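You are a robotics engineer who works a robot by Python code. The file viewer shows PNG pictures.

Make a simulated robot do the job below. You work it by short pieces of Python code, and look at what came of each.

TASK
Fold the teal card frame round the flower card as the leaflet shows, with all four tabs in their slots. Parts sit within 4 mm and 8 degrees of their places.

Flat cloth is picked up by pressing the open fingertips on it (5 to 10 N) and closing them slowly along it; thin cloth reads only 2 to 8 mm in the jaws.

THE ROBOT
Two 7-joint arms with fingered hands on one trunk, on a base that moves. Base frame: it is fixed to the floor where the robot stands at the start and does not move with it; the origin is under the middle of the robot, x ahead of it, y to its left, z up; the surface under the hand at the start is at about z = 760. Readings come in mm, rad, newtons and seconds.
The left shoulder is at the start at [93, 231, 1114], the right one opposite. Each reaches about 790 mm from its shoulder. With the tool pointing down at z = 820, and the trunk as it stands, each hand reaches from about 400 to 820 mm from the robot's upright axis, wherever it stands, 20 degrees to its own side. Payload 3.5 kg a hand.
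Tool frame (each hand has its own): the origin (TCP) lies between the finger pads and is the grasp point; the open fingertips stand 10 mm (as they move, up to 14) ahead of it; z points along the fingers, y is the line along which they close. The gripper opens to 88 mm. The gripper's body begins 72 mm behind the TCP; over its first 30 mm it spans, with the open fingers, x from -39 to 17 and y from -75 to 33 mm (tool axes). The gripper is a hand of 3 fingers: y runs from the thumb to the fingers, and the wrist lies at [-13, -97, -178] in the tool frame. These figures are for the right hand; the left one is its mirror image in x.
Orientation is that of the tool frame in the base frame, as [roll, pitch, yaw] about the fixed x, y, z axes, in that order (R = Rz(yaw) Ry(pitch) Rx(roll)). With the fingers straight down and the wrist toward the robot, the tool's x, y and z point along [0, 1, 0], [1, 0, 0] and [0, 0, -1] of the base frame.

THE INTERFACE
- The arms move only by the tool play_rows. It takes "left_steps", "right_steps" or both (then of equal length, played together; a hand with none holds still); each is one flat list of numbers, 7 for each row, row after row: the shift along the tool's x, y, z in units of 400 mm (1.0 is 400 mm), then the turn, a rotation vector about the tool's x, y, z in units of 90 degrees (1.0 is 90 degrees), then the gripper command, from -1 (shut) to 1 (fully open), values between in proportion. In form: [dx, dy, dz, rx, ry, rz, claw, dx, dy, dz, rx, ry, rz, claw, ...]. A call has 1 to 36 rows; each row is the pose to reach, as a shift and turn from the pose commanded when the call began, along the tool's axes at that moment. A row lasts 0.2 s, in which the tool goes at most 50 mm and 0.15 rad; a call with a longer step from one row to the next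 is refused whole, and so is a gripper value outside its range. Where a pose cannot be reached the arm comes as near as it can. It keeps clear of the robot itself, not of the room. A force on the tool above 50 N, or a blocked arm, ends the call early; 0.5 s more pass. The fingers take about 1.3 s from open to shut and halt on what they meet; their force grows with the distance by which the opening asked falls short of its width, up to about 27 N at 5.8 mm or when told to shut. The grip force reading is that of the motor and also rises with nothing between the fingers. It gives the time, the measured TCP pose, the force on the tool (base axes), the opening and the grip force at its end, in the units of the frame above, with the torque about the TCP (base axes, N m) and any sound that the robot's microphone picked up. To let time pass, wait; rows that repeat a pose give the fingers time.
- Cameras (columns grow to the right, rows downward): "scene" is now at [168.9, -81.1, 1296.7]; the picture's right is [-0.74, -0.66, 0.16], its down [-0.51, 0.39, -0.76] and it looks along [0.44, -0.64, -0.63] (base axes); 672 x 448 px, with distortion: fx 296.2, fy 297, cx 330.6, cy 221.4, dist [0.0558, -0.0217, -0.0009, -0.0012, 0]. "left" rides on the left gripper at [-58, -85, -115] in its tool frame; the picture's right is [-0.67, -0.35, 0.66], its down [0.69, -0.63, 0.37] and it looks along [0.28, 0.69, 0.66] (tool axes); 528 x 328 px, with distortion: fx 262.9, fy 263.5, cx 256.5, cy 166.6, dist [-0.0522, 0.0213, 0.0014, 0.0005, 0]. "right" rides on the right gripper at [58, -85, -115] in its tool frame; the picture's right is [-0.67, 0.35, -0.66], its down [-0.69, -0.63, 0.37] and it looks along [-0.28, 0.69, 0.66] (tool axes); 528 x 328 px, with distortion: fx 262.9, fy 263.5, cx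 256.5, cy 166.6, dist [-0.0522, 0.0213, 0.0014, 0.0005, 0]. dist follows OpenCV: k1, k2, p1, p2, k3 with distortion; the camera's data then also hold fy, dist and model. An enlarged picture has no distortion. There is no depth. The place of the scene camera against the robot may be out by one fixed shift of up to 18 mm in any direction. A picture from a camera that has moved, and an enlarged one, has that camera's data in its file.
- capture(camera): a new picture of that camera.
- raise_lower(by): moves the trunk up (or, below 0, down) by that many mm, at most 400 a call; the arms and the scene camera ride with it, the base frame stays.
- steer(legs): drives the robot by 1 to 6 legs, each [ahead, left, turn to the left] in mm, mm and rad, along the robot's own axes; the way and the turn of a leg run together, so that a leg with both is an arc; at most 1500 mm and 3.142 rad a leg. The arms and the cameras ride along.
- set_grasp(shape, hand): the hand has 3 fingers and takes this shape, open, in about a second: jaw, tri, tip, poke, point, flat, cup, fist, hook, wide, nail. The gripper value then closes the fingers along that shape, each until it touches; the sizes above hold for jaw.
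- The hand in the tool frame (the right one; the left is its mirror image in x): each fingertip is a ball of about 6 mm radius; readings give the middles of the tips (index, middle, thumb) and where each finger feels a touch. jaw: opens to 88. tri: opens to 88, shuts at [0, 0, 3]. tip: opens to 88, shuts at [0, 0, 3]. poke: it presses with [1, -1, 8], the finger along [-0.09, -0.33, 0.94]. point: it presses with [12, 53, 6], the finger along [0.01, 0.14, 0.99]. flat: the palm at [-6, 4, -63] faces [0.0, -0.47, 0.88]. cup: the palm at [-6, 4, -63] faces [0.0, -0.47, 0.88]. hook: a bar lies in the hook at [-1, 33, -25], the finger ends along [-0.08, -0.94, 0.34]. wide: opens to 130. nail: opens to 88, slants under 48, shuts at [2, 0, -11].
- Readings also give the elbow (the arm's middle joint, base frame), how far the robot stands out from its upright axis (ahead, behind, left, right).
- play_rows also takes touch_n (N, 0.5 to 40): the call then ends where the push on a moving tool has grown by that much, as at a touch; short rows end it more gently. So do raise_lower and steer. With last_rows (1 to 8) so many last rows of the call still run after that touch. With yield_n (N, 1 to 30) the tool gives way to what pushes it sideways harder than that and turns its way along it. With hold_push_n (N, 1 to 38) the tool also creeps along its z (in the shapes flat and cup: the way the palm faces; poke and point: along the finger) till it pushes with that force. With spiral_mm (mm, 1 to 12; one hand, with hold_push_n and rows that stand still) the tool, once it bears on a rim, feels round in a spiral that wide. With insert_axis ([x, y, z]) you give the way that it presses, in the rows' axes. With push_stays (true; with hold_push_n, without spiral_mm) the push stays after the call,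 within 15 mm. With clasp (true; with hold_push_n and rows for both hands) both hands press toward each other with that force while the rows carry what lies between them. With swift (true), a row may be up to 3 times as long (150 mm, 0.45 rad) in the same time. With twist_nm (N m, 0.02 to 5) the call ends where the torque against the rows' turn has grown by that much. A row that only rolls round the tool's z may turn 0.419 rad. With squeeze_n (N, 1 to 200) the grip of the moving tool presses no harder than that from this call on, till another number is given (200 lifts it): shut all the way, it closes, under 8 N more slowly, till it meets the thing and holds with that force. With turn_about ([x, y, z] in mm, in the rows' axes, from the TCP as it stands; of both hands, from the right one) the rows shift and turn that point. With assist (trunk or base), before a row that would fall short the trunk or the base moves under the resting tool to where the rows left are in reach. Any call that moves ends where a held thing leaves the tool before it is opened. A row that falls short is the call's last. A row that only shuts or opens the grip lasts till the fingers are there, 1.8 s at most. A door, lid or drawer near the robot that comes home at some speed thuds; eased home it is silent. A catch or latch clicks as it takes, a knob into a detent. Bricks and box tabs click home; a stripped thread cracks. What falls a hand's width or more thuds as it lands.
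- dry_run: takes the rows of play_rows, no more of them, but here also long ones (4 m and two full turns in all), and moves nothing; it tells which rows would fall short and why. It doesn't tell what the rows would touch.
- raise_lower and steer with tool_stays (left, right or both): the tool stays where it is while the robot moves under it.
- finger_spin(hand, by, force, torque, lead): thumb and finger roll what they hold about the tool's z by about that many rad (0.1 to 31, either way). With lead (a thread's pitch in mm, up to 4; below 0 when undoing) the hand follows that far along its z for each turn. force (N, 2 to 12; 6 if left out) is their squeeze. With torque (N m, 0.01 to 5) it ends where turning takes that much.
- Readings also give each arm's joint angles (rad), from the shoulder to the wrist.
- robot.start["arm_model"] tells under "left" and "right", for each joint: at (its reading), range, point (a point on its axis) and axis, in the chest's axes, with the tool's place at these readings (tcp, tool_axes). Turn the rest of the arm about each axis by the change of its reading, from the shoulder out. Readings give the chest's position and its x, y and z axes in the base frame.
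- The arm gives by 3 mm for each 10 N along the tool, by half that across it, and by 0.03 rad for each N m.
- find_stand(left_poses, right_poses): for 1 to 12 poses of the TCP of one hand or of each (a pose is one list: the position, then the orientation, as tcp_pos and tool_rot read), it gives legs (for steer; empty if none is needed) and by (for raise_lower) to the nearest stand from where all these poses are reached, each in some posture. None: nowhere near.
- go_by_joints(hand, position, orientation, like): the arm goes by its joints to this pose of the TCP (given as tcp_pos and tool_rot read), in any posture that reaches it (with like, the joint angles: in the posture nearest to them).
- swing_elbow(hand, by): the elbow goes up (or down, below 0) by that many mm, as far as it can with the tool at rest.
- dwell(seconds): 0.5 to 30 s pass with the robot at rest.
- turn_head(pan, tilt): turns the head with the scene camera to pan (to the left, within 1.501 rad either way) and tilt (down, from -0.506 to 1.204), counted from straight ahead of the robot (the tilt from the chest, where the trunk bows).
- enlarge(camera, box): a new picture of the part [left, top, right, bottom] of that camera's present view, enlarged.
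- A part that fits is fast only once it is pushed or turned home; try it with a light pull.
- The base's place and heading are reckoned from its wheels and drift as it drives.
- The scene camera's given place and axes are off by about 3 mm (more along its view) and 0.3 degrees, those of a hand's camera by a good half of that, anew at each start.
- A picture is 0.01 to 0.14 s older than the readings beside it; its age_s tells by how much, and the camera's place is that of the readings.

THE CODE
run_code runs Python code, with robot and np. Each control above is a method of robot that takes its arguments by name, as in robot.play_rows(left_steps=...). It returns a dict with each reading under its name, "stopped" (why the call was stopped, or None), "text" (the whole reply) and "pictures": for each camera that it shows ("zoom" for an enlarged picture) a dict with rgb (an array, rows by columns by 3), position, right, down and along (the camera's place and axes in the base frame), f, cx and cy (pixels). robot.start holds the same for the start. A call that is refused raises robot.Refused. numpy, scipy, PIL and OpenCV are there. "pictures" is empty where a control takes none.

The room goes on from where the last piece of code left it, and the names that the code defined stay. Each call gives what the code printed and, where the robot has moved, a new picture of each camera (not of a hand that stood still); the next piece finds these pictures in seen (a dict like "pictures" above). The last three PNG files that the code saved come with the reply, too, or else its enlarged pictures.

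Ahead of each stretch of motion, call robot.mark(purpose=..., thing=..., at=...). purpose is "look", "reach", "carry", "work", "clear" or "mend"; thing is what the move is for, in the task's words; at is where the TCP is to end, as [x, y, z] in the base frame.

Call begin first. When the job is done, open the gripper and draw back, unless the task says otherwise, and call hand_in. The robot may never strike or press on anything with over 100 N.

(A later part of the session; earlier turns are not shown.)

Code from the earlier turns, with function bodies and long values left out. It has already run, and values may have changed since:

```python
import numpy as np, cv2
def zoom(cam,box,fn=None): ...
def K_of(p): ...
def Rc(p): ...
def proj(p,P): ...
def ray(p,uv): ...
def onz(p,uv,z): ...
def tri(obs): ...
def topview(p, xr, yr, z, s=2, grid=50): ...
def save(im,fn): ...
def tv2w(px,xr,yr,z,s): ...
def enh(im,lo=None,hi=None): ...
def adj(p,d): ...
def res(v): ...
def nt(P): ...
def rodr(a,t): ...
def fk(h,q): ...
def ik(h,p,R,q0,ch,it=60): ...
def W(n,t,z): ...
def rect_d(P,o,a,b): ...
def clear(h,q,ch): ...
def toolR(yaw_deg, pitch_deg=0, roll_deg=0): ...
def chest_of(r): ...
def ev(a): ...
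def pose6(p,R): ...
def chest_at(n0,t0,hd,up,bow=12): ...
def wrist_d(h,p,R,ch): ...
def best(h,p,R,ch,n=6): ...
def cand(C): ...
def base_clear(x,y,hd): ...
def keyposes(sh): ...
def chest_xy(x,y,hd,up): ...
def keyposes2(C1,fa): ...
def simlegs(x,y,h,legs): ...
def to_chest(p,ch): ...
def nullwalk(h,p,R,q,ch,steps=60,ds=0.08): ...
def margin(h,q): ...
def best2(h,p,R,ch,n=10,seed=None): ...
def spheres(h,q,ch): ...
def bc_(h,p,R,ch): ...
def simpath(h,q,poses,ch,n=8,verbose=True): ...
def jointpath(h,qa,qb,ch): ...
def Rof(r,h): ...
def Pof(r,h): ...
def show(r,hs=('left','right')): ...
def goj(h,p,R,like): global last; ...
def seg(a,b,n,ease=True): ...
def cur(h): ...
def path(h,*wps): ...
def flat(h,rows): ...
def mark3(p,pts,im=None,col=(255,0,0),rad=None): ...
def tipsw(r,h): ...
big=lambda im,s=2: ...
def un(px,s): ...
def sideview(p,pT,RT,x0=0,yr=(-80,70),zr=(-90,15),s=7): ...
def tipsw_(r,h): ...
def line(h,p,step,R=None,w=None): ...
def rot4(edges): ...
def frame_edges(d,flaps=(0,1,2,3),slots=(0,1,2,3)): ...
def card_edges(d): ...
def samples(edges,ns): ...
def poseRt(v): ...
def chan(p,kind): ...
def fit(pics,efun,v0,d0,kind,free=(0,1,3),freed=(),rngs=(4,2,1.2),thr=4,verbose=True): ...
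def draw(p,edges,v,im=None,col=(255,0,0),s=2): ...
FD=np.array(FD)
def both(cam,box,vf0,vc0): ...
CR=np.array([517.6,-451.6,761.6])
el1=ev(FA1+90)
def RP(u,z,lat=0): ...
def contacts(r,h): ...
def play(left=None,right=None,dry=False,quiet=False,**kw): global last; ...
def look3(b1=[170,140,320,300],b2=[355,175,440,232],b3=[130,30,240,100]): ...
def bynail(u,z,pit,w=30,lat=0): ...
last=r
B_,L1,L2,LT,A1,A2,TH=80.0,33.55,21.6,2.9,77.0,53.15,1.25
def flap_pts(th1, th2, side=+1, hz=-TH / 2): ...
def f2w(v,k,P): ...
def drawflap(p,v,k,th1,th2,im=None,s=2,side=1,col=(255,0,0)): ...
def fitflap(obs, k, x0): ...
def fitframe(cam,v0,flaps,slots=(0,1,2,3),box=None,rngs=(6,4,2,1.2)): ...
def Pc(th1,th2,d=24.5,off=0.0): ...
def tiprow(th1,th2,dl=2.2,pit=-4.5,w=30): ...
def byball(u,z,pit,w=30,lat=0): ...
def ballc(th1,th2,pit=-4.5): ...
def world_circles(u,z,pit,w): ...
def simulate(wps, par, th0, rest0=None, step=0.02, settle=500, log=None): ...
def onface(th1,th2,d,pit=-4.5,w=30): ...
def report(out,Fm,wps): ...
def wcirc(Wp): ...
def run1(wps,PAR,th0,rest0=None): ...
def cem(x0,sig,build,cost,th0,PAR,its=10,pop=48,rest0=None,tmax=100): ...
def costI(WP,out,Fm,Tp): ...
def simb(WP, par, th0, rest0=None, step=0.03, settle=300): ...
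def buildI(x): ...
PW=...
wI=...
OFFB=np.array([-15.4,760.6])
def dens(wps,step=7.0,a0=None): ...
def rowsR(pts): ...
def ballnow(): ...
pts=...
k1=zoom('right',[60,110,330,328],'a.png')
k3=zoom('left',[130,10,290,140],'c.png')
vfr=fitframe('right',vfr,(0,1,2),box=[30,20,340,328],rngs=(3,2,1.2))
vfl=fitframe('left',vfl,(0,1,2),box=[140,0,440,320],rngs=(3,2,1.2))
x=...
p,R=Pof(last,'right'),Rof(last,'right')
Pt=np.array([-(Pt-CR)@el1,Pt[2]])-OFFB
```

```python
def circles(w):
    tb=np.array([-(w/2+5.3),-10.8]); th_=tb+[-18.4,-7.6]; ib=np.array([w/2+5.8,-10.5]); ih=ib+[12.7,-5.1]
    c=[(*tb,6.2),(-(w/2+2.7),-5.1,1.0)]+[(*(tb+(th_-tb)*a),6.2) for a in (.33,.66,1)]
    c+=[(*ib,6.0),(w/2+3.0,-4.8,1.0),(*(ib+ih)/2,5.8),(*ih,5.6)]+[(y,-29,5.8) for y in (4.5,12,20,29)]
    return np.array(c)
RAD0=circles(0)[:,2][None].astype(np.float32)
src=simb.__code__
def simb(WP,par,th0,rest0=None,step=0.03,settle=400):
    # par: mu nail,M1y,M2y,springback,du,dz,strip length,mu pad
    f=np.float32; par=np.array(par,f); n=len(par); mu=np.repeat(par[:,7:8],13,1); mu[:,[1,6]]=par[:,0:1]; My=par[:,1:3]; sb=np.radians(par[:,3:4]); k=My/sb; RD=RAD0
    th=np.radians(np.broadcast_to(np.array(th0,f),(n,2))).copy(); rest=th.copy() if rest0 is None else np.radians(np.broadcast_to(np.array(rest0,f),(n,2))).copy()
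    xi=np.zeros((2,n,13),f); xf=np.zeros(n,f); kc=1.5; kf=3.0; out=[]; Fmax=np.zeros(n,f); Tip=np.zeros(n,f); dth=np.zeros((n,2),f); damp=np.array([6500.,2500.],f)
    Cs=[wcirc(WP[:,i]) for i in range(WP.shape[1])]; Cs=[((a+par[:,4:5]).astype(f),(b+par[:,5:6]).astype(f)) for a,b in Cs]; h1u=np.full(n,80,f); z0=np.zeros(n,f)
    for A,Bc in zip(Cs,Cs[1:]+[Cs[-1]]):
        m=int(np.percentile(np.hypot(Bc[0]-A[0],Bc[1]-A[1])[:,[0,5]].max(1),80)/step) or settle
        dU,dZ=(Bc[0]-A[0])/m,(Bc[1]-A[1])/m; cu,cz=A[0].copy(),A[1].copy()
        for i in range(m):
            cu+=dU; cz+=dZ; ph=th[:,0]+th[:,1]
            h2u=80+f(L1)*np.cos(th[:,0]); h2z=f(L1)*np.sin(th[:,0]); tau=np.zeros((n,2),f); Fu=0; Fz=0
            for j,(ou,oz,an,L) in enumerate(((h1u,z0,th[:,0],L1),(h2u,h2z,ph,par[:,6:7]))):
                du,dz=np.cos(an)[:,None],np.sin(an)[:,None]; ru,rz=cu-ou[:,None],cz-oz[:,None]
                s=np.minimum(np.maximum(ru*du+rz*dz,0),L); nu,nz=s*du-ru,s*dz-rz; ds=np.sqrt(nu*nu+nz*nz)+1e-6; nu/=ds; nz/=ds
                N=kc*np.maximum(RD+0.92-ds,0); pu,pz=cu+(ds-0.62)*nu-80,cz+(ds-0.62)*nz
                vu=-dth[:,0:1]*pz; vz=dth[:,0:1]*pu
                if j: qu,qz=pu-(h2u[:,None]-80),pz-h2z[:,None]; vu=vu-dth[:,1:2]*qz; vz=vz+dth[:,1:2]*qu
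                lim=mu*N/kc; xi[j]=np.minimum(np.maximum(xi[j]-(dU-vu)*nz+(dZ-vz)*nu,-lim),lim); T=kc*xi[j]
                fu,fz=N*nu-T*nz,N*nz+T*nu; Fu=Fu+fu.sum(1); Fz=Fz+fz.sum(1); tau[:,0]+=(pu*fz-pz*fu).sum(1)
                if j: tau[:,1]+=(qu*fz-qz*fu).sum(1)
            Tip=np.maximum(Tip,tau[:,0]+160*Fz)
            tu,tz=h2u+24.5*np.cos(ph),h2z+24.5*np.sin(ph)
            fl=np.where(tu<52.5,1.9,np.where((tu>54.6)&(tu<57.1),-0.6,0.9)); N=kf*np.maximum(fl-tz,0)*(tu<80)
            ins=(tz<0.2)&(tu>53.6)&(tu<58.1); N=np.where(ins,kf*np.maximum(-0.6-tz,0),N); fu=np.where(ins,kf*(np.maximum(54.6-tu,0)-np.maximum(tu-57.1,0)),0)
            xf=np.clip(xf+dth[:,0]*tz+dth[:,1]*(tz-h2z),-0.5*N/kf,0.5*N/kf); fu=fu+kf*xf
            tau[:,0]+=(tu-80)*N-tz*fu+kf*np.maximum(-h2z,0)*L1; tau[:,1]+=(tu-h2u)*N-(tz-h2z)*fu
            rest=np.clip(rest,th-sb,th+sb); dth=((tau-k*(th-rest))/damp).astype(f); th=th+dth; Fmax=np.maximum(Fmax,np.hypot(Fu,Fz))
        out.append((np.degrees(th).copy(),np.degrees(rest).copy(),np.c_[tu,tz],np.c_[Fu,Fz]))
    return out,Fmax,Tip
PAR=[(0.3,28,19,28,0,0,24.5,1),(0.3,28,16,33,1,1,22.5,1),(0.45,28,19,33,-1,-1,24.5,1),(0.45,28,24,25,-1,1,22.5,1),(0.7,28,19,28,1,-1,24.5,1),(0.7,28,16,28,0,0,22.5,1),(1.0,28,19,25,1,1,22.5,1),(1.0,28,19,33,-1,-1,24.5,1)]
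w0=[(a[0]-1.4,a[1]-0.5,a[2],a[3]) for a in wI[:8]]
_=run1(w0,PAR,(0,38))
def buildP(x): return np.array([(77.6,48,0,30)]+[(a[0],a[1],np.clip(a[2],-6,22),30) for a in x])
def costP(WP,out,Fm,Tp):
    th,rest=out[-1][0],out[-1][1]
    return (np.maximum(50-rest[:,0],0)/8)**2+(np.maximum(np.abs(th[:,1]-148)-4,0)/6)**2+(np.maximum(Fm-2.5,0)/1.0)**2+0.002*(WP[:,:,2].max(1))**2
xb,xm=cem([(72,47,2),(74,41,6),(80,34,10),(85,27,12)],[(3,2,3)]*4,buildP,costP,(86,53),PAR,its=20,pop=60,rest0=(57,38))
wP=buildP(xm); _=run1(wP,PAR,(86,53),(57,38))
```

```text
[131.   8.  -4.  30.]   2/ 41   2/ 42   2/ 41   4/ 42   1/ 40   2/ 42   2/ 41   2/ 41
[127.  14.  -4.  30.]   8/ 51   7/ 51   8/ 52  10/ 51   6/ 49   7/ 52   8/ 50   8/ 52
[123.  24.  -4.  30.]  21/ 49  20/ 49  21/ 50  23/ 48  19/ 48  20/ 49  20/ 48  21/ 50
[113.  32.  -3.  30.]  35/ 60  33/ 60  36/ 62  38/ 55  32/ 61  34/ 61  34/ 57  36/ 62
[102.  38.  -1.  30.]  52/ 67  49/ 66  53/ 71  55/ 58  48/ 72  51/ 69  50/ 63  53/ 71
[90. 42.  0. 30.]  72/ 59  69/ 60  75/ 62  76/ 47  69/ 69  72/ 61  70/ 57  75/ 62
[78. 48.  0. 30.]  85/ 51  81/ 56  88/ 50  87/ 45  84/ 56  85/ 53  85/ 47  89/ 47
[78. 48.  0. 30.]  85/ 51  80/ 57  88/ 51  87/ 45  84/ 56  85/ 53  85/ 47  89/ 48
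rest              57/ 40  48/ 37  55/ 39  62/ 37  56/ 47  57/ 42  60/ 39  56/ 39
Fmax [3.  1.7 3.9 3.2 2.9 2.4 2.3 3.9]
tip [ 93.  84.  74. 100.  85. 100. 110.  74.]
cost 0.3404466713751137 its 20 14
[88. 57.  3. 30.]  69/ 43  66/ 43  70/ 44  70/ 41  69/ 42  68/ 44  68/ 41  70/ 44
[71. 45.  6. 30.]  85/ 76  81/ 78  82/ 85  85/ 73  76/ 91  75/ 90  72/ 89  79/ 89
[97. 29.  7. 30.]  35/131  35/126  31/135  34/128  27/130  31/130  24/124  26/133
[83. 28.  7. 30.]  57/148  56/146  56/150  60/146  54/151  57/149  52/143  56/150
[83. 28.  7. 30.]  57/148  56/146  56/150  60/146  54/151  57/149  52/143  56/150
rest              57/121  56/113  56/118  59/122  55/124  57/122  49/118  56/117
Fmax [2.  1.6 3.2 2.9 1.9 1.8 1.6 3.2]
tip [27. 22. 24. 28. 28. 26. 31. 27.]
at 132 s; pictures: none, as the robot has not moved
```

```python
for wP in ([(77.6,48,0,30),(77,42,4,30),(82,34,9,30),(87,27.5,13,30)],
           [(77.6,48,0,30),(79,54,2,30),(74,49,4,30),(76,41,7,30),(82,33,10,30),(85,27.5,12,30)],
           [(77.6,48,0,30),(74,50,2,30),(71,49,4,30),(76,40,7,30),(82,33,10,30),(85,27.5,12,30)]):
    _=run1(wP,PAR,(86,53),(57,38))
```

```text
[77 42  4 30]  83/ 83  81/ 78  81/ 92  81/ 81  81/ 90  80/ 88  78/ 83  81/ 92
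[82 34  9 30]  71/136  70/131  69/137  70/127  67/138  70/135  67/127  70/138
[87. 28. 13. 30.]  52/153  52/150  53/155  56/151  51/157  54/155  55/154  53/156
[87. 28. 13. 30.]  51/152  50/148  51/154  55/150  50/156  53/154  54/153  53/155
rest              57/125  56/117  56/122  60/126  57/129  57/127  60/129  56/123
Fmax [6.6 2.8 5.7 4.1 7.6 4.  3.5 6.4]
tip [0. 0. 0. 0. 0. 0. 4. 0.]
[79 54  2 30]  79/ 48  76/ 50  81/ 48  80/ 45  79/ 46  79/ 48  78/ 45  81/ 46
[74 49  4 30]  82/ 63  78/ 66  82/ 68  83/ 60  80/ 67  79/ 68  78/ 65  83/ 67
[76 41  7 30]  77/ 96  73/ 95  73/103  76/ 93  71/104  70/102  68/ 99  74/103
[82 33 10 30]  66/136  61/129  62/136  64/128  59/136  58/131  55/127  63/136
[85. 28. 12. 30.]  55/152  55/150  55/154  59/150  53/155  53/151  49/145  55/154
[85. 28. 12. 30.]  54/151  53/149  54/153  58/149  53/155  53/151  49/145  55/154
rest              57/124  56/117  56/121  60/125  57/127  57/123  60/120  56/121
Fmax [2.3 1.7 3.2 3.  2.3 1.4 1.5 3.2]
tip [ 0.  0.  1. 11. 20. 16. 31. 26.]
[74 50  2 30]  87/ 51  84/ 54  89/ 52  88/ 47  88/ 48  87/ 51  87/ 47  90/ 49
[71 49  4 30]  90/ 53  86/ 57  92/ 54  92/ 48  92/ 50  90/ 53  90/ 49  93/ 51
[76 40  7 30]  82/ 97  73/ 99  79/105  83/ 90  77/105  76/102  74/ 98  80/104
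[82 33 10 30]  68/138  61/129  68/141  72/134  66/142  65/135  62/129  68/141
[85. 28. 12. 30.]  56/153  55/150  55/154  59/151  54/156  56/154  57/153  56/155
[85. 28. 12. 30.]  56/153  53/149  55/154  59/151  54/156  56/154  57/152  55/154
rest              62/125  56/117  59/121  67/126  64/128  62/126  65/128  60/122
Fmax [5.5 1.7 3.6 6.2 4.5 2.9 3.2 4.7]
tip [ 0.  0.  0.  0.  7.  5. 32. 19.]
at 132 s; pictures: none, as the robot has not moved
```

```python
OFFB=np.array([-14.0,761.1]); print(ballnow())
wP=[(77.6,48,0,30),(79,54,2,30),(74,49,4,30),(76,41,7,30),(82,33,10,30),(85,27.5,12,30)]
pts=dens(wP,5)
robot.mark(purpose='work',thing='fold the right flap of the teal frame',at=[float(a) for a in rowsR(pts[-1:])[0][0]])
r=play(right=rowsR(pts)+rowsR(pts[-1:])*2,touch_n=5)
k1=zoom('right',[60,110,330,328],'a.png'); k2=zoom('scene',[325,160,430,240],'b.png'); k3=zoom('left',[130,10,290,140],'c.png')
```

```text
[77.6 48.  -0.  30. ]
t 135.6 stopped: None chest [7.0, -325.2, 1116.8]
right [504.9, -502.4, 774.4] yaw 76.9 pitch 12.0 roll -0.3 F [-0.4, 0.0, 1.5] w 29.8 g 0.1 tips [[0.8, 20.6, -9.8], [-6.8, -3.1, -40.2], [0.7, -21.8, -10.5]] q [1.79, 0.3, -2.08, 0.95, -0.71, 0.87, 1.66] clear leaf 77
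  > left_mean force: [0.57, -0.41, 11.53]
  > left_still pressing with: 12
  > left_touch: [[-3.1, 44.1, 8.4], -, [-1.7, -50.3, 6.8]]
  > right_mean force: [-0.21, -0.1, 1.67]
  > right_touch: [-, -, [1.1, -22.0, -4.9]]
  > right joints allow a turn about the tool's z of: [0.698, -0.349]
  > stops so far: 2
at 137 s; pictures: scene, right, a.png, b.png, c.png
```

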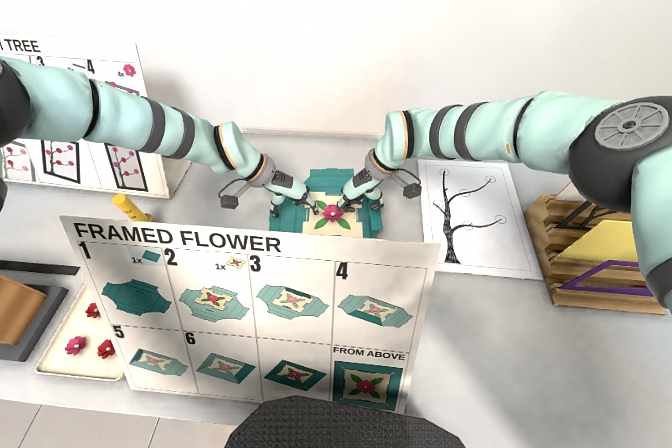

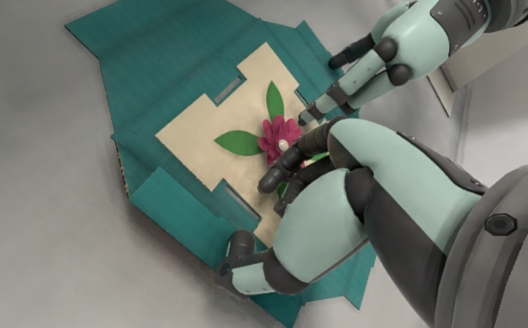

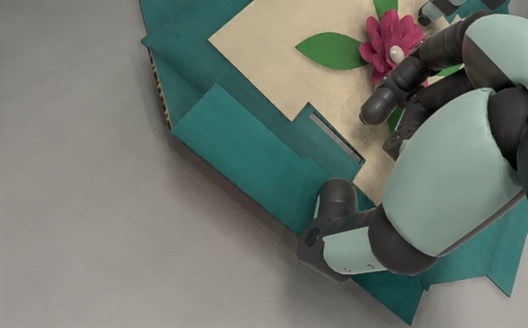

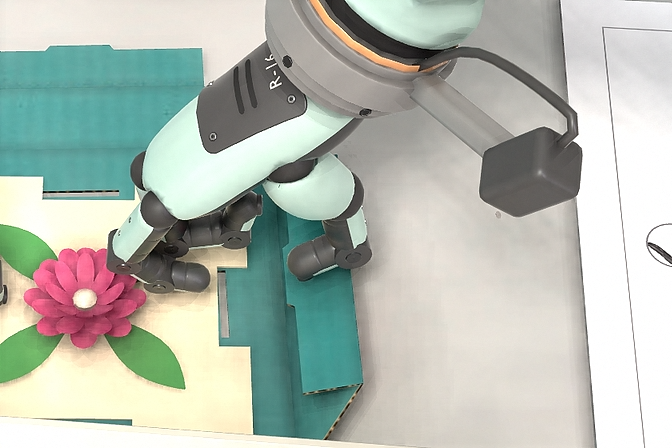

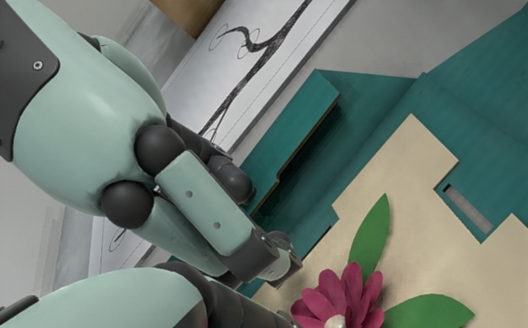

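```python
vfr=fitframe('right',vfr,(0,1,2),box=[30,0,380,328],rngs=(3,2,1.2)); vfl=fitframe('left',vfl,(0,1,2),box=[140,0,440,320],rngs=(3,2,1.2))
x=fitflap([(k1,vfr,'e-',-1,(217.5,82.5)),(k1,vfr,'g2-',-1,(171,131)),(k1,vfr,'g2+',-1,(411,325)),(k3,vfl,'e-',-1,(340,94)),(k3,vfl,'g2-',-1,(316,68.5))],3,[55,150])
p,R=Pof(last,'right'),Rof(last,'right'); Pt=p+R@np.array(last['right_touch'][2]); Pt=np.array([-(Pt-CR)@el1,Pt[2]])-OFFB; print('contact',Pt,'H2',Pc(*x,0),'tip',Pc(*x))
save(np.vstack([drawflap(k1,vfr,3,*x,side=-1),drawflap(k3,vfl,3,*x,side=-1)]),'a.png')
```

```text
pose [ 519.5  -437.03  759.83  -13.22    0.      0.  ] dims [] n 360 mad 0.15
pose [ 518.22 -441.16  763.14  -13.21    0.      0.  ] dims [] n 436 mad 0.11
angles [ 52.2 144.1] res mm [-2.4 -0.9 -1.5 -2.5 -1.8 -1.5 -0.9 -1.3 -1.5 -1.4]
contact [86.86247518 22.64399927] H2 [100.56855722  26.50541367] tip [77.05186355 19.63408785]
at 140 s; pictures: a.png
```

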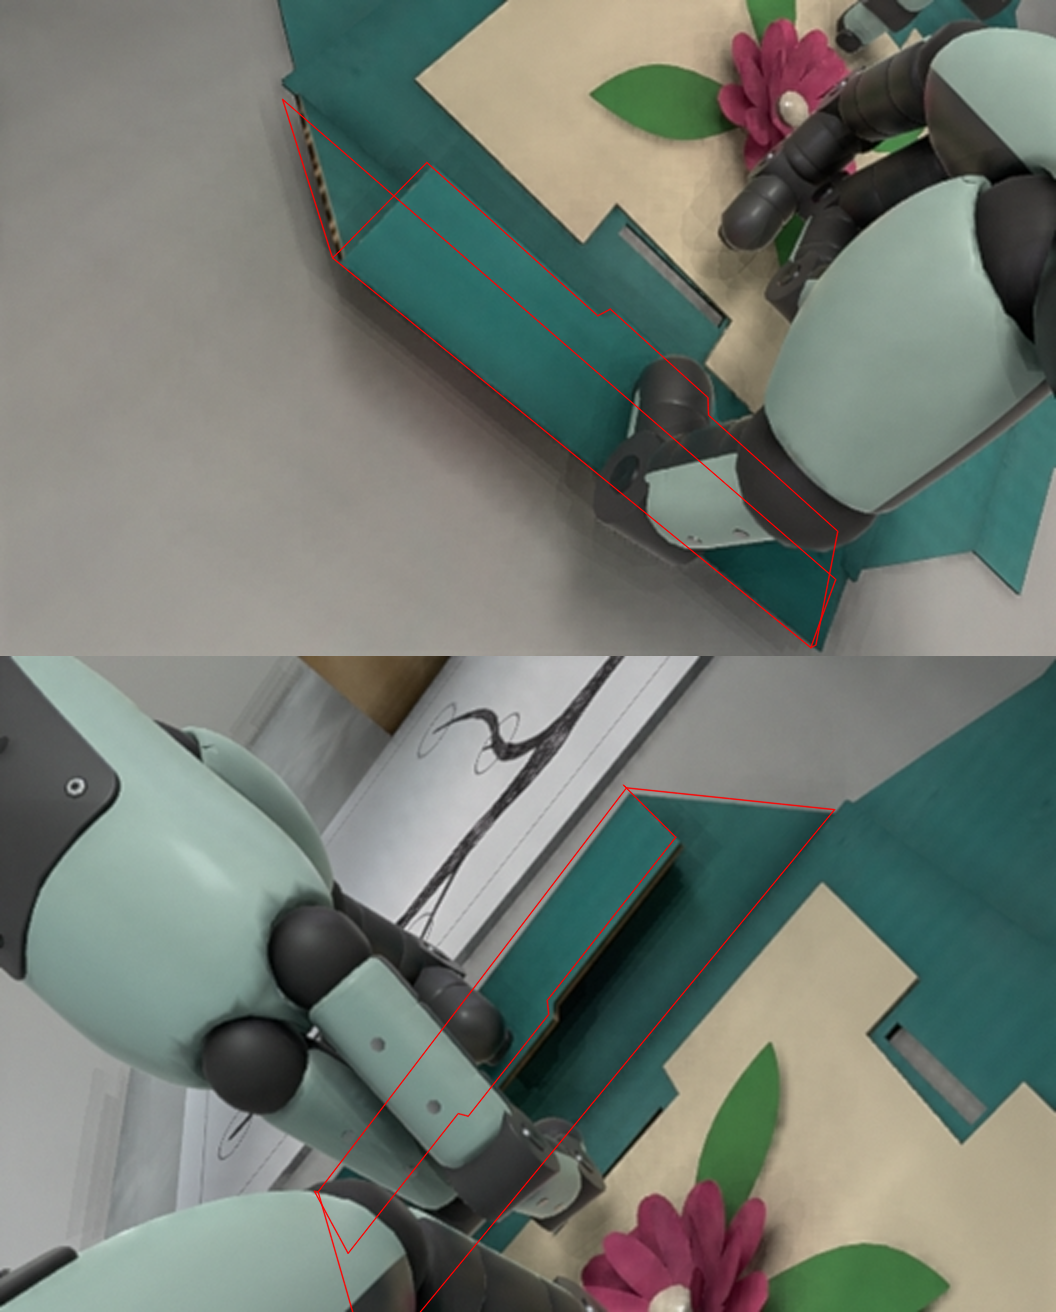

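```python
wII=[(85,27.5,12,30),(87,37,8,33),(96,42,4,37),(108,39,0,41),(114,30,-3,44),(114,21,-4,44)]
pts=dens(wII,10)
robot.mark(purpose='work',thing='fold the right flap of the teal frame',at=[float(a) for a in rowsR(pts[-1:])[0][0]])
r=play(right=rowsR(pts))
k1=zoom('right',[40,0,380,328],'a.png'); k2=zoom('scene',[325,160,430,240],'b.png'); k3=zoom('left',[130,10,290,140],'c.png')
```

```text
t 142.5 stopped: None chest [7.1, -325.7, 1116.8]
right [500.9, -521.3, 773.0] yaw 77.0 pitch -4.1 roll -0.6 F [-0.4, 0.3, 0.3] w 43.3 g 0.2 tips [[-0.5, 27.7, -10.0], [-6.8, -3.1, -40.2], [-0.2, -29.7, -11.1]] q [1.62, 0.48, -1.87, 0.99, -0.62, 0.89, 1.37] clear leaf 114
  > left_still pressing with: 12
  > left_touch: [[-3.3, 44.4, 8.7], -, [-1.2, -50.4, 7.0]]
  > right joints allow a turn about the tool's z of: [1.745, -0.349]
  > stops so far: 2
at 144 s; pictures: scene, right, a.png, b.png, c.png
```

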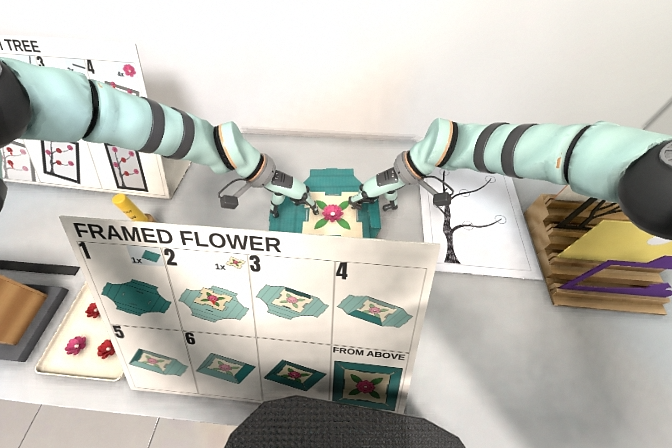

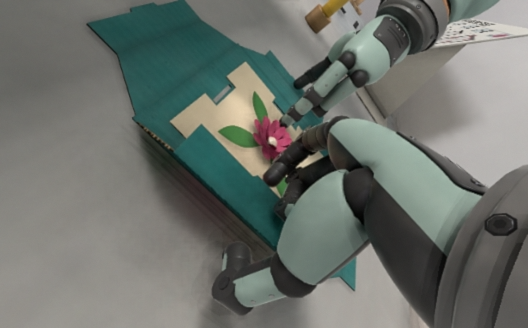

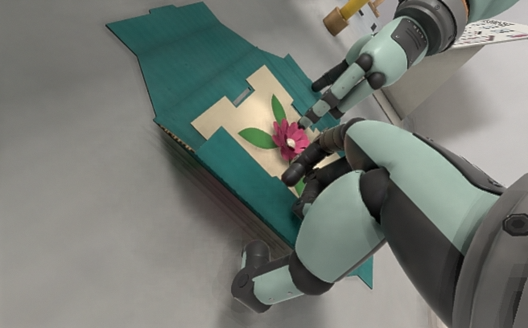

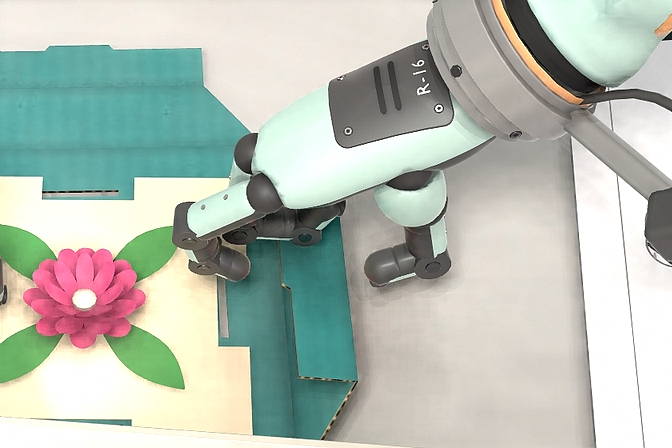

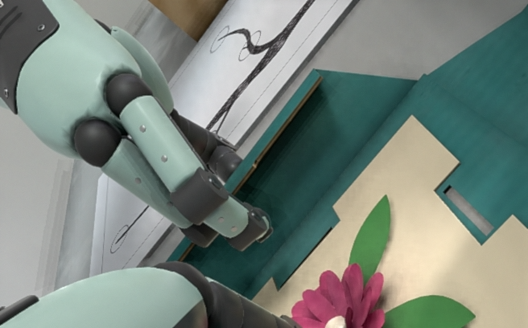

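```python
def fitpic(p,v0,flaps,slots=(0,1,2,3),free=(0,1,2,3),rngs=(3,2,1.2)):
    return fit([p],lambda d:frame_edges(d,flaps=flaps,slots=slots),v0,FD,'teal',free=free,rngs=rngs)[0]
k3=zoom('left',[130,0,440,260]); k1=zoom('right',[70,0,360,300])
vfr=fitpic(k1,vfr,(0,1,2)); vfl=fitpic(k3,vfl,(0,1,2))
save(big(k1['rgb'],2.5),'a.png'); save(big(k3['rgb'],2.5),'b.png')
```

```text
pose [ 519.35 -437.44  761.11  -13.14    0.      0.  ] dims [] n 175 mad 0.13
pose [ 518.28 -441.05  763.04  -13.16    0.      0.  ] dims [] n 157 mad 0.07
at 146 s; pictures: a.png, b.png
```

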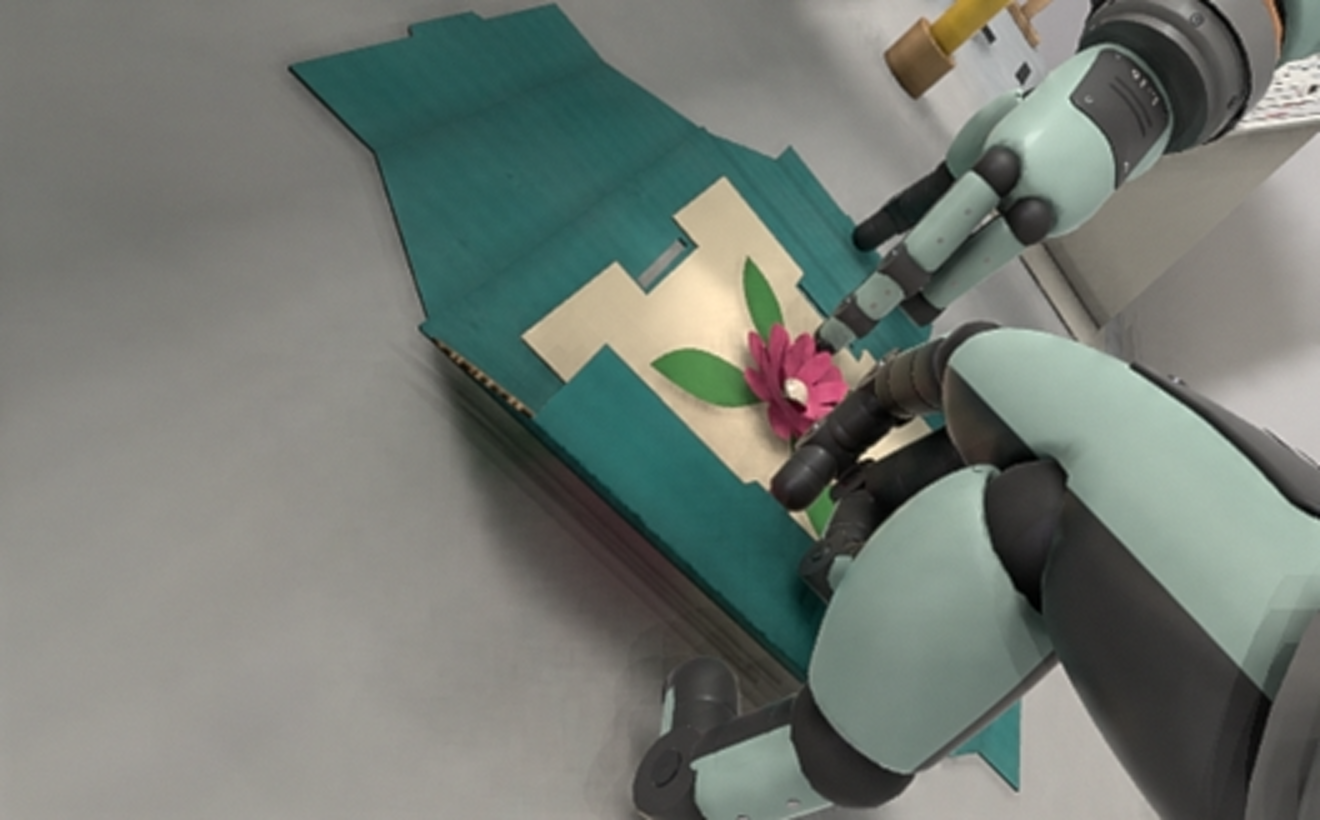

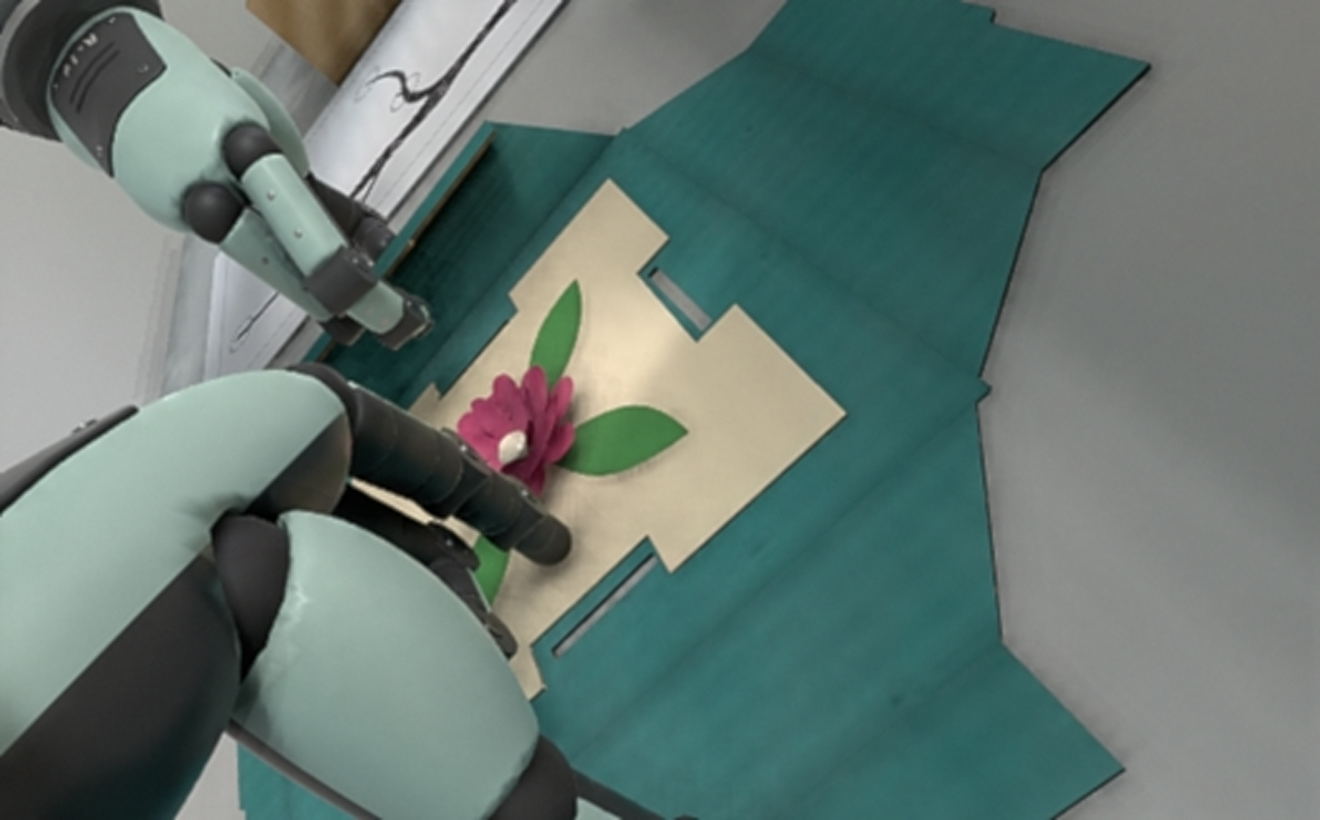

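```python
xr=fitflap([(k1,vfr,'e-',-1,un((607,344),2.5)),(k1,vfr,'g2-',-1,un((535,417),2.5)),(k1,vfr,'t-',-1,un((756,483),2.5)),(k3,vfl,'e-',-1,un((496,133),2.5)),(k3,vfl,'g2-',-1,un((487,122),2.5))],3,[55,120])
PAR2=[(0.35,30,22,25,0,0,24.5,1),(0.35,30,22,25,1.2,1,24.5,1),(0.5,35,22,25,-1.2,-1,24.5,1),(0.5,30,24,25,-1.2,1,24.5,1),(0.8,30,20,25,1.2,-1,24.5,1),(0.8,40,24,28,0,0,24.5,1)]
def buildS(x): return np.array([(114,21,-4,44),(98,24,-3,44),(86,28,0,40)]+[(a[0],a[1],np.clip(a[2],-6,22),np.clip(a[3],0,44)) for a in x])
def costS(WP,out,Fm,Tp):
    tp,F=out[-1][2],out[-1][3]; c=(np.maximum(np.abs(tp[:,0]-55.85)-1.4,0)/0.7)**2+(np.maximum(tp[:,1]+0.6,0)/0.5)**2+(np.maximum(Fm-5,0)/1.5)**2+(F[:,0]/4)**2
    for i in range(3,WP.shape[1]):
        cu,cz=wcirc(WP[:,i]); fl=np.where(cu<25+RAD0*0.6,13.5,2.5); c+=(np.maximum(fl+RAD0-cz,0)**2).sum(1)
    return c+0.001*(WP[:,:,2].max(1))**2
x0=[(74,27,5,30),(72,25.5,10,18),(71,23,12,12),(70.5,21,12,10)]
xb,xm=cem(x0,[(2,2,4,4),(2,2,4,3),(1.5,1.5,4,2),(1.5,1.5,4,2)],buildS,costS,xr,PAR2,its=22,pop=60)
wS=buildS(xm); o=run1(wS,PAR2,xr); print(wS.round(1)); print([a[2].round(1).tolist() for a in o[-4:]]); print(o[-1][3].round(1))
```

```text
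angles [ 53.9 116.4] res mm [-1.1 -0.5 -0.9 -0.7 -0.8 -1.2 -0.5 -0.8 -0.5 -0.6]
cost 0.49879596248335356 its 22 16
[98. 24. -3. 44.]  66/116  64/116  67/116  68/116  63/116  65/116
[86. 28.  0. 40.]  90/116  88/116  92/116  93/116  88/116  90/116
[75. 26.  7. 27.] 115/116 111/116 118/116 116/116 113/116 114/116
[72. 30. 12. 22.] 116/116 113/116 119/116 118/116 115/116 116/116
[75. 21. 13.  9.] 119/144 114/145 123/142 120/140 116/147 118/143
[69. 17. 10. 11.] 135/130 134/131 136/130 135/130 134/133 135/130
[69. 17. 10. 11.] 135/130 134/131 136/130 135/130 134/133 135/130
rest             111/119 109/120 111/117 111/116 110/122 107/116
Fmax [5.2 3.5 5.4 5.3 5.6 5. ]
tip [222. 169. 259. 222. 133. 201.]
[[114.   21.   -4.   44. ]
 [ 98.   24.   -3.   44. ]
 [ 86.   28.    0.   40. ]
 [ 74.8  25.5   6.6  26.7]
 [ 72.2  29.8  11.8  22.2]
 [ 75.1  20.8  13.5   8.7]
 [ 69.3  17.1  10.   10.5]]
[[[50.20000076293945, 10.300000190734863], [50.70000076293945, 11.800000190734863], [49.79999923706055, 8.899999618530273], [50.0, 9.600000381469727], [50.400001525878906, 11.0], [50.29999923706055, 10.600000381469727]], [[60.79999923706055, 5.0], [61.599998474121094, 6.300000190734863], [59.900001525878906, 3.5999999046325684], [58.900001525878906, 4.800000190734863], [62.400001525878906, 5.5], [60.599998474121094, 5.400000095367432]], [[54.5, -0.800000011920929], [54.599998474121094, -0.5], [54.5, -1.5], [54.400001525878906, -0.8999999761581421], [55.79999923706055, -0.699999988079071], [54.400001525878906, -0.699999988079071]], [[54.5, -0.800000011920929], [54.599998474121094, -0.6000000238418579], [54.5, -1.5], [54.400001525878906, -0.8999999761581421], [55.79999923706055, -0.800000011920929], [54.400001525878906, -0.699999988079071]]]
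[[-0.  -2.9]
 [-0.7 -2.7]
 [-3.  -4.4]
 [-0.4 -2.7]
 [ 0.4 -3. ]
 [-0.3 -2.9]]
at 146 s; pictures: none, as the robot has not moved
```

```python
PAR2=[(0.35,30,22,31,0,0,24.5,1),(0.35,30,22,31,1.2,1,24.5,1),(0.5,35,22,31,-1.2,-1,24.5,1),(0.5,30,24,31,-1.2,1,24.5,1),(0.8,30,20,31,1.2,-1,24.5,1),(0.8,40,24,31,0,0,24.5,1)]
for tail in ([(76,26,6,30),(70.5,22,10,20),(68.5,19.5,10,18),(68.5,19.5,10,12),(68.5,19,10,9),(68.5,18,10,9)],
             [(76,26,6,30),(70,23,12,20),(67,21,14,16),(67,21,14,10),(67,20.5,14,7),(67,19.5,14,7)]):
    wS=[(114,21,-4,44),(98,24,-3,44),(86,28,0,40)]+tail
    o=run1(wS,PAR2,xr)
    for a in o[-6:]: print(' tip',' '.join('%4.1f/%4.1f'%tuple(b) for b in a[2]),' F',' '.join('%4.1f/%4.1f'%tuple(b) for b in a[3]))
```

```text
[98 24 -3 44]  66/116  64/116  67/116  68/116  63/116  66/116
[86 28  0 40]  90/116  88/116  92/116  93/116  88/116  90/116
[76 26  6 30] 112/116 109/116 115/116 114/116 110/116 111/116
[70. 22. 10. 20.] 129/116 124/116 132/116 129/116 128/116 128/116
[68. 20. 10. 18.] 132/115 132/116 134/115 132/115 133/115 132/115
[68. 20. 10. 12.] 132/115 132/117 134/115 132/115 131/119 132/116
[68. 19. 10.  9.] 131/123 131/128 133/119 132/118 131/130 131/124
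[68. 18. 10.  9.] 132/124 132/129 134/119 133/118 132/131 132/124
[68. 18. 10.  9.] 132/124 132/129 134/119 133/118 132/131 132/124
rest             103/116 101/116 103/116 103/116 102/116 102/116
Fmax [6.9 6.5 7.4 6.3 5.9 7.2]
tip [228. 194. 263. 225. 159. 216.]
 tip 48.7/ 3.8 49.0/ 6.0 48.5/ 1.8 48.6/ 3.3 48.8/ 4.3 48.7/ 4.0  F -0.9/-1.6 -0.6/-2.0 -2.0/-1.3 -1.1/-1.1 -0.4/-2.5 -0.8/-2.5
 tip 48.2/ 1.6 48.5/ 1.7 48.1/ 1.2 48.3/ 1.7 48.3/ 1.2 48.3/ 1.9  F -0.3/-1.0 -0.8/-2.6 -3.6/-3.0 -1.5/-1.0 -2.1/-5.5 -1.0/-1.2
 tip 48.3/ 1.8 48.9/ 1.7 48.1/ 1.2 48.3/ 1.7 49.9/ 1.7 48.4/ 1.9  F -0.6/-1.3 -0.1/-2.8 -3.6/-3.0 -1.5/-0.9 -0.2/-1.6 -0.9/-1.2
 tip 51.5/ 1.5 53.6/ 0.8 49.5/ 1.1 49.3/ 1.6 54.4/ 0.9 51.6/ 1.6  F  0.4/-3.6  0.2/-3.6 -0.8/-4.6  0.0/-2.8 -0.2/-2.1 -0.2/-3.4
 tip 51.6/ 1.0 53.8/ 0.3 49.7/ 0.6 49.4/ 1.0 54.6/ 0.4 51.7/ 1.1  F  1.1/-6.8  0.7/-6.5 -0.1/-7.4  1.0/-6.2  0.9/-5.6  0.9/-7.1
 tip 51.6/ 1.0 53.8/ 0.3 49.7/ 0.6 49.4/ 1.0 54.6/ 0.4 51.7/ 1.0  F  1.1/-6.8  0.8/-6.5 -0.0/-7.4  1.0/-6.2  1.0/-5.5  1.0/-7.1
[98 24 -3 44]  66/116  64/116  67/116  68/116  63/116  66/116
[86 28  0 40]  90/116  88/116  92/116  93/116  88/116  90/116
[76 26  6 30] 112/116 109/116 115/116 114/116 110/116 111/116
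[70 23 12 20] 128/116 124/116 132/116 129/116 127/116 128/116
[67 21 14 16] 134/115 132/116 134/115 134/115 134/115 134/115
[67 21 14 10] 133/116 131/119 134/115 134/115 131/122 133/116
[67. 20. 14.  7.] 131/125 132/132 132/121 132/120 131/134 131/125
[67. 20. 14.  7.] 132/125 133/135 133/121 133/120 133/135 132/127
[67. 20. 14.  7.] 132/125 134/135 133/121 133/120 133/136 132/127
rest             103/116 103/116 103/116 103/116 103/116 103/116
Fmax [5.6 3.6 6.2 5.8 5.1 5.7]
tip [228. 194. 263. 225. 159. 216.]
 tip 48.7/ 4.1 49.1/ 6.3 48.5/ 2.0 48.7/ 3.7 48.8/ 4.7 48.8/ 4.3  F -1.9/-0.1 -1.0/-1.1 -2.2/-0.2 -1.8/-0.1 -1.2/-1.2 -2.0/-0.6
 tip 48.2/ 1.0 48.5/ 1.7 48.1/ 1.1 48.2/ 0.9 48.3/ 1.1 48.2/ 1.1  F -5.0/-2.3 -1.7/-1.4 -4.1/-2.0 -5.2/-2.4 -4.2/-2.9 -5.1/-2.5
 tip 48.5/ 1.1 49.9/ 1.7 48.2/ 1.1 48.2/ 0.9 50.9/ 1.7 48.5/ 1.2  F -3.7/-2.5 -1.0/-1.8 -3.8/-2.0 -5.2/-2.3 -0.4/-1.3 -3.8/-2.5
 tip 52.2/ 1.3 55.3/ 0.5 50.4/ 1.1 50.0/ 1.4 55.8/ 0.7 52.4/ 1.4  F -0.1/-2.8 -0.4/-2.2 -1.7/-3.0  0.0/-2.5 -0.2/-1.5 -0.5/-2.7
 tip 52.3/ 0.8 56.4/-0.3 50.6/ 0.6 50.1/ 0.9 56.6/-0.1 53.2/ 0.4  F  0.4/-5.6  0.5/-3.5 -1.0/-5.8  0.5/-5.3  0.8/-3.0 -0.0/-3.8
 tip 52.3/ 0.8 56.6/-0.4 50.6/ 0.6 50.1/ 0.9 56.7/-0.2 53.2/ 0.4  F  0.4/-5.5  0.4/-3.3 -1.0/-5.8  0.6/-5.3  0.9/-2.8  0.0/-3.7
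at 146 s; pictures: none, as the robot has not moved
```

```python
wS=[(114,21,-4,44),(98,24,-3,44),(86,28,0,38),(76,26,6,28),(71,22.5,10,19),(69,20.5,10,16)]
pts=dens(wS,6)
robot.mark(purpose='work',thing='fold the right flap and put its tab in the slot',at=[float(a) for a in rowsR(pts[-1:])[0][0]])
r=play(right=rowsR(pts)+rowsR(pts[-1:])*2)
k1=zoom('right',[60,110,330,328],'a.png'); k2=zoom('scene',[325,180,400,235]); save(big(k2['rgb']),'b.png'); k3=zoom('left',[170,40,290,140]); save(big(k3['rgb']),'c.png')
```

```text
t 149.5 stopped: None chest [7.0, -325.5, 1116.8]
right [507.6, -493.5, 769.2] yaw 76.9 pitch 10.1 roll -0.1 F [-0.3, -1.3, 0.2] w 18.1 g 0.1 tips [[2.0, 13.3, -10.5], [-6.8, -3.1, -40.2], [1.9, -17.5, -10.3]] q [1.76, 0.29, -2.06, 0.91, -0.71, 0.88, 1.63] clear leaf 72
  > left_mean force: [0.38, -0.25, 11.61]
  > left_still pressing with: 12
  > left_touch: [[-2.8, 43.9, 8.3], -, [-0.9, -50.3, 6.8]]
  > right_mean force: [-0.44, -1.0, 0.95]
  > right_touch: [-, -, [-1.0, -13.1, -3.2]]
  > right joints allow a turn about the tool's z of: [0.698, -0.349]
  > stops so far: 2
at 151 s; pictures: scene, right, a.png, b.png, c.png
```

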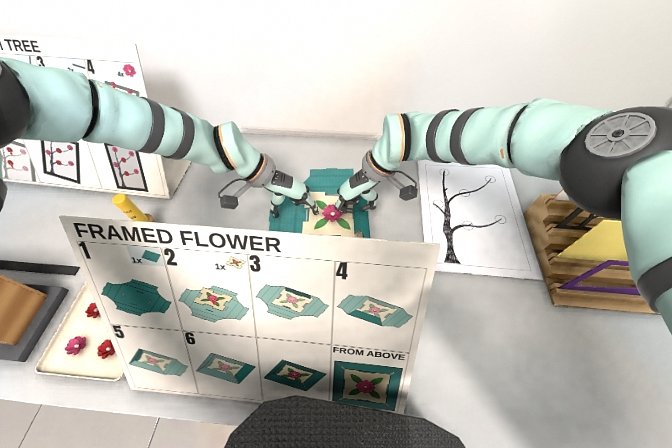

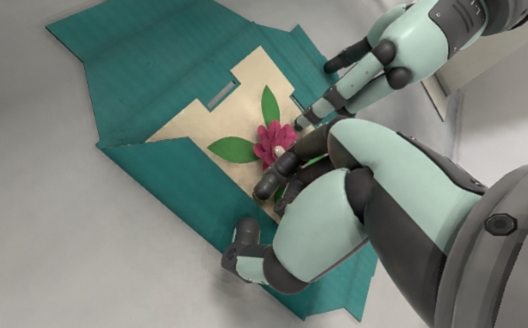

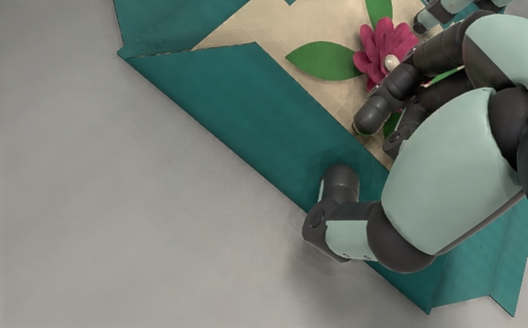

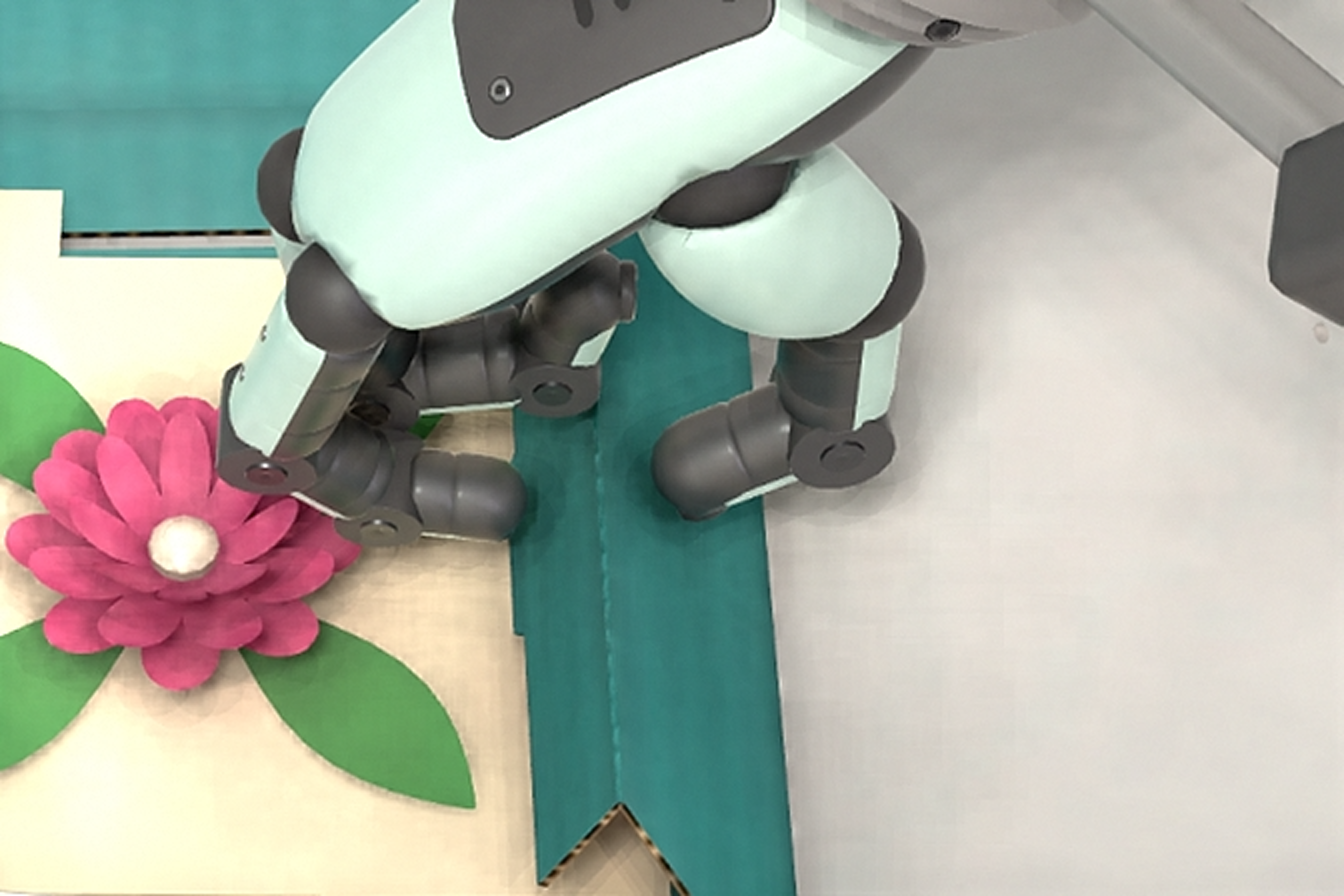

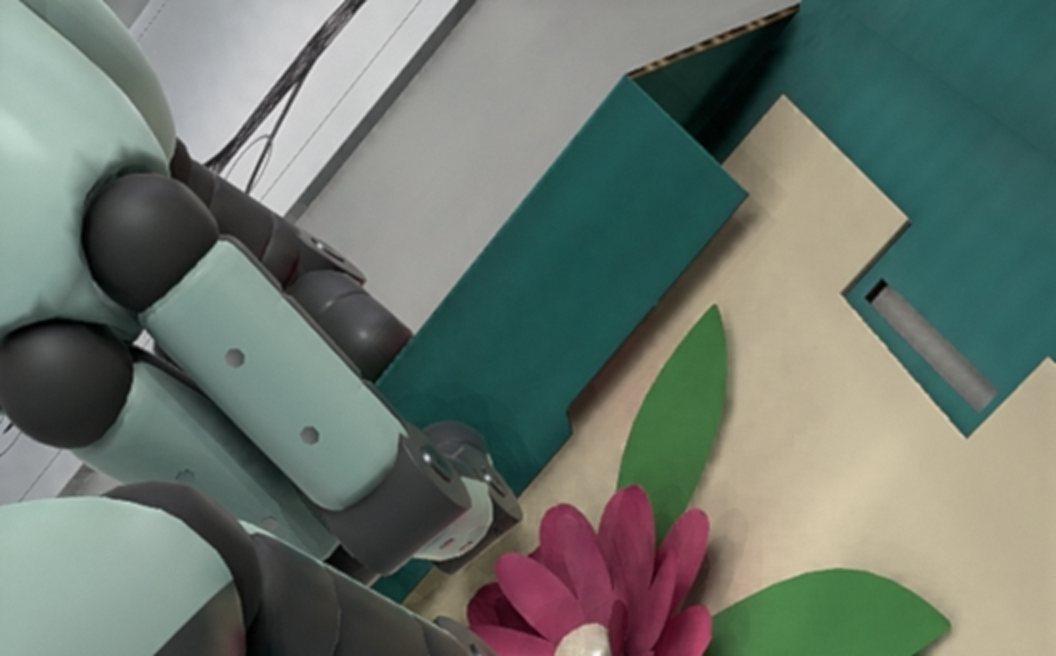

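```python
def scenefit(box,v0,flaps,rngs=(8,4,2,1.2),slots=(0,1,2,3)):
    z=zoom('scene',box); v,_=fit([z],lambda d:frame_edges(d,flaps=flaps,slots=slots),v0,FD,'teal',free=(0,1,3),rngs=rngs); return v,z
# scene camera: known mount shift, then frame pose in its own reckoning
zt=zoom('scene',[262,165,392,245]); q=onz(zt,proj(zt,np.array([*vfr[:2],761.5])),761.5)
for dx,dy in ((0,0),(-5,-6),(-3,-9)):
    vfs,_=fit([zt],lambda d:frame_edges(d,flaps=(0,1)),[vfr[0]+dx,vfr[1]-2+dy,758.5,vfr[3],0,0],FD,'teal',free=(0,1,3),rngs=(8,4,2,1.2))
save(draw(zt,frame_edges(FD),vfs),'a.png')
k3b=zoom('left',[130,0,440,260]); vfl=fitpic(k3b,vfl,(0,1,2))
xr=fitflap([(k2,vfs,'e-',-1,un((538,884),2)),(k2,vfs,'g2-',-1,un((619,803),2)),(k2,vfs,'t-',-1,un((514,633),2)),(k3,vfl,'e-',-1,un((748,194),2)),(k3,vfl,'g2-',-1,un((626,76),2)),(k3,vfl,'t-',-1,un((571,433),2))],3,[130,116])
print(Pc(*xr,0),Pc(*xr))
```

```text
pose [ 520.21 -444.16  758.5   -13.65    0.      0.  ] dims [] n 120 mad 0.10
pose [ 520.21 -444.15  758.5   -13.66    0.      0.  ] dims [] n 120 mad 0.11
pose [ 520.21 -444.16  758.5   -13.66    0.      0.  ] dims [] n 120 mad 0.10
pose [ 518.3  -441.02  763.11  -13.15    0.      0.  ] dims [] n 145 mad 0.07
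angles [135.2 113.2] res mm [ 0.1 -1.7 -1.4 -2.2  0.5 -1.   0.3  0.3  0.5  0.5  0.5  0.2]
[56.19651112 23.64310506] [47.19125968  0.85812215]
at 155 s; pictures: a.png
```

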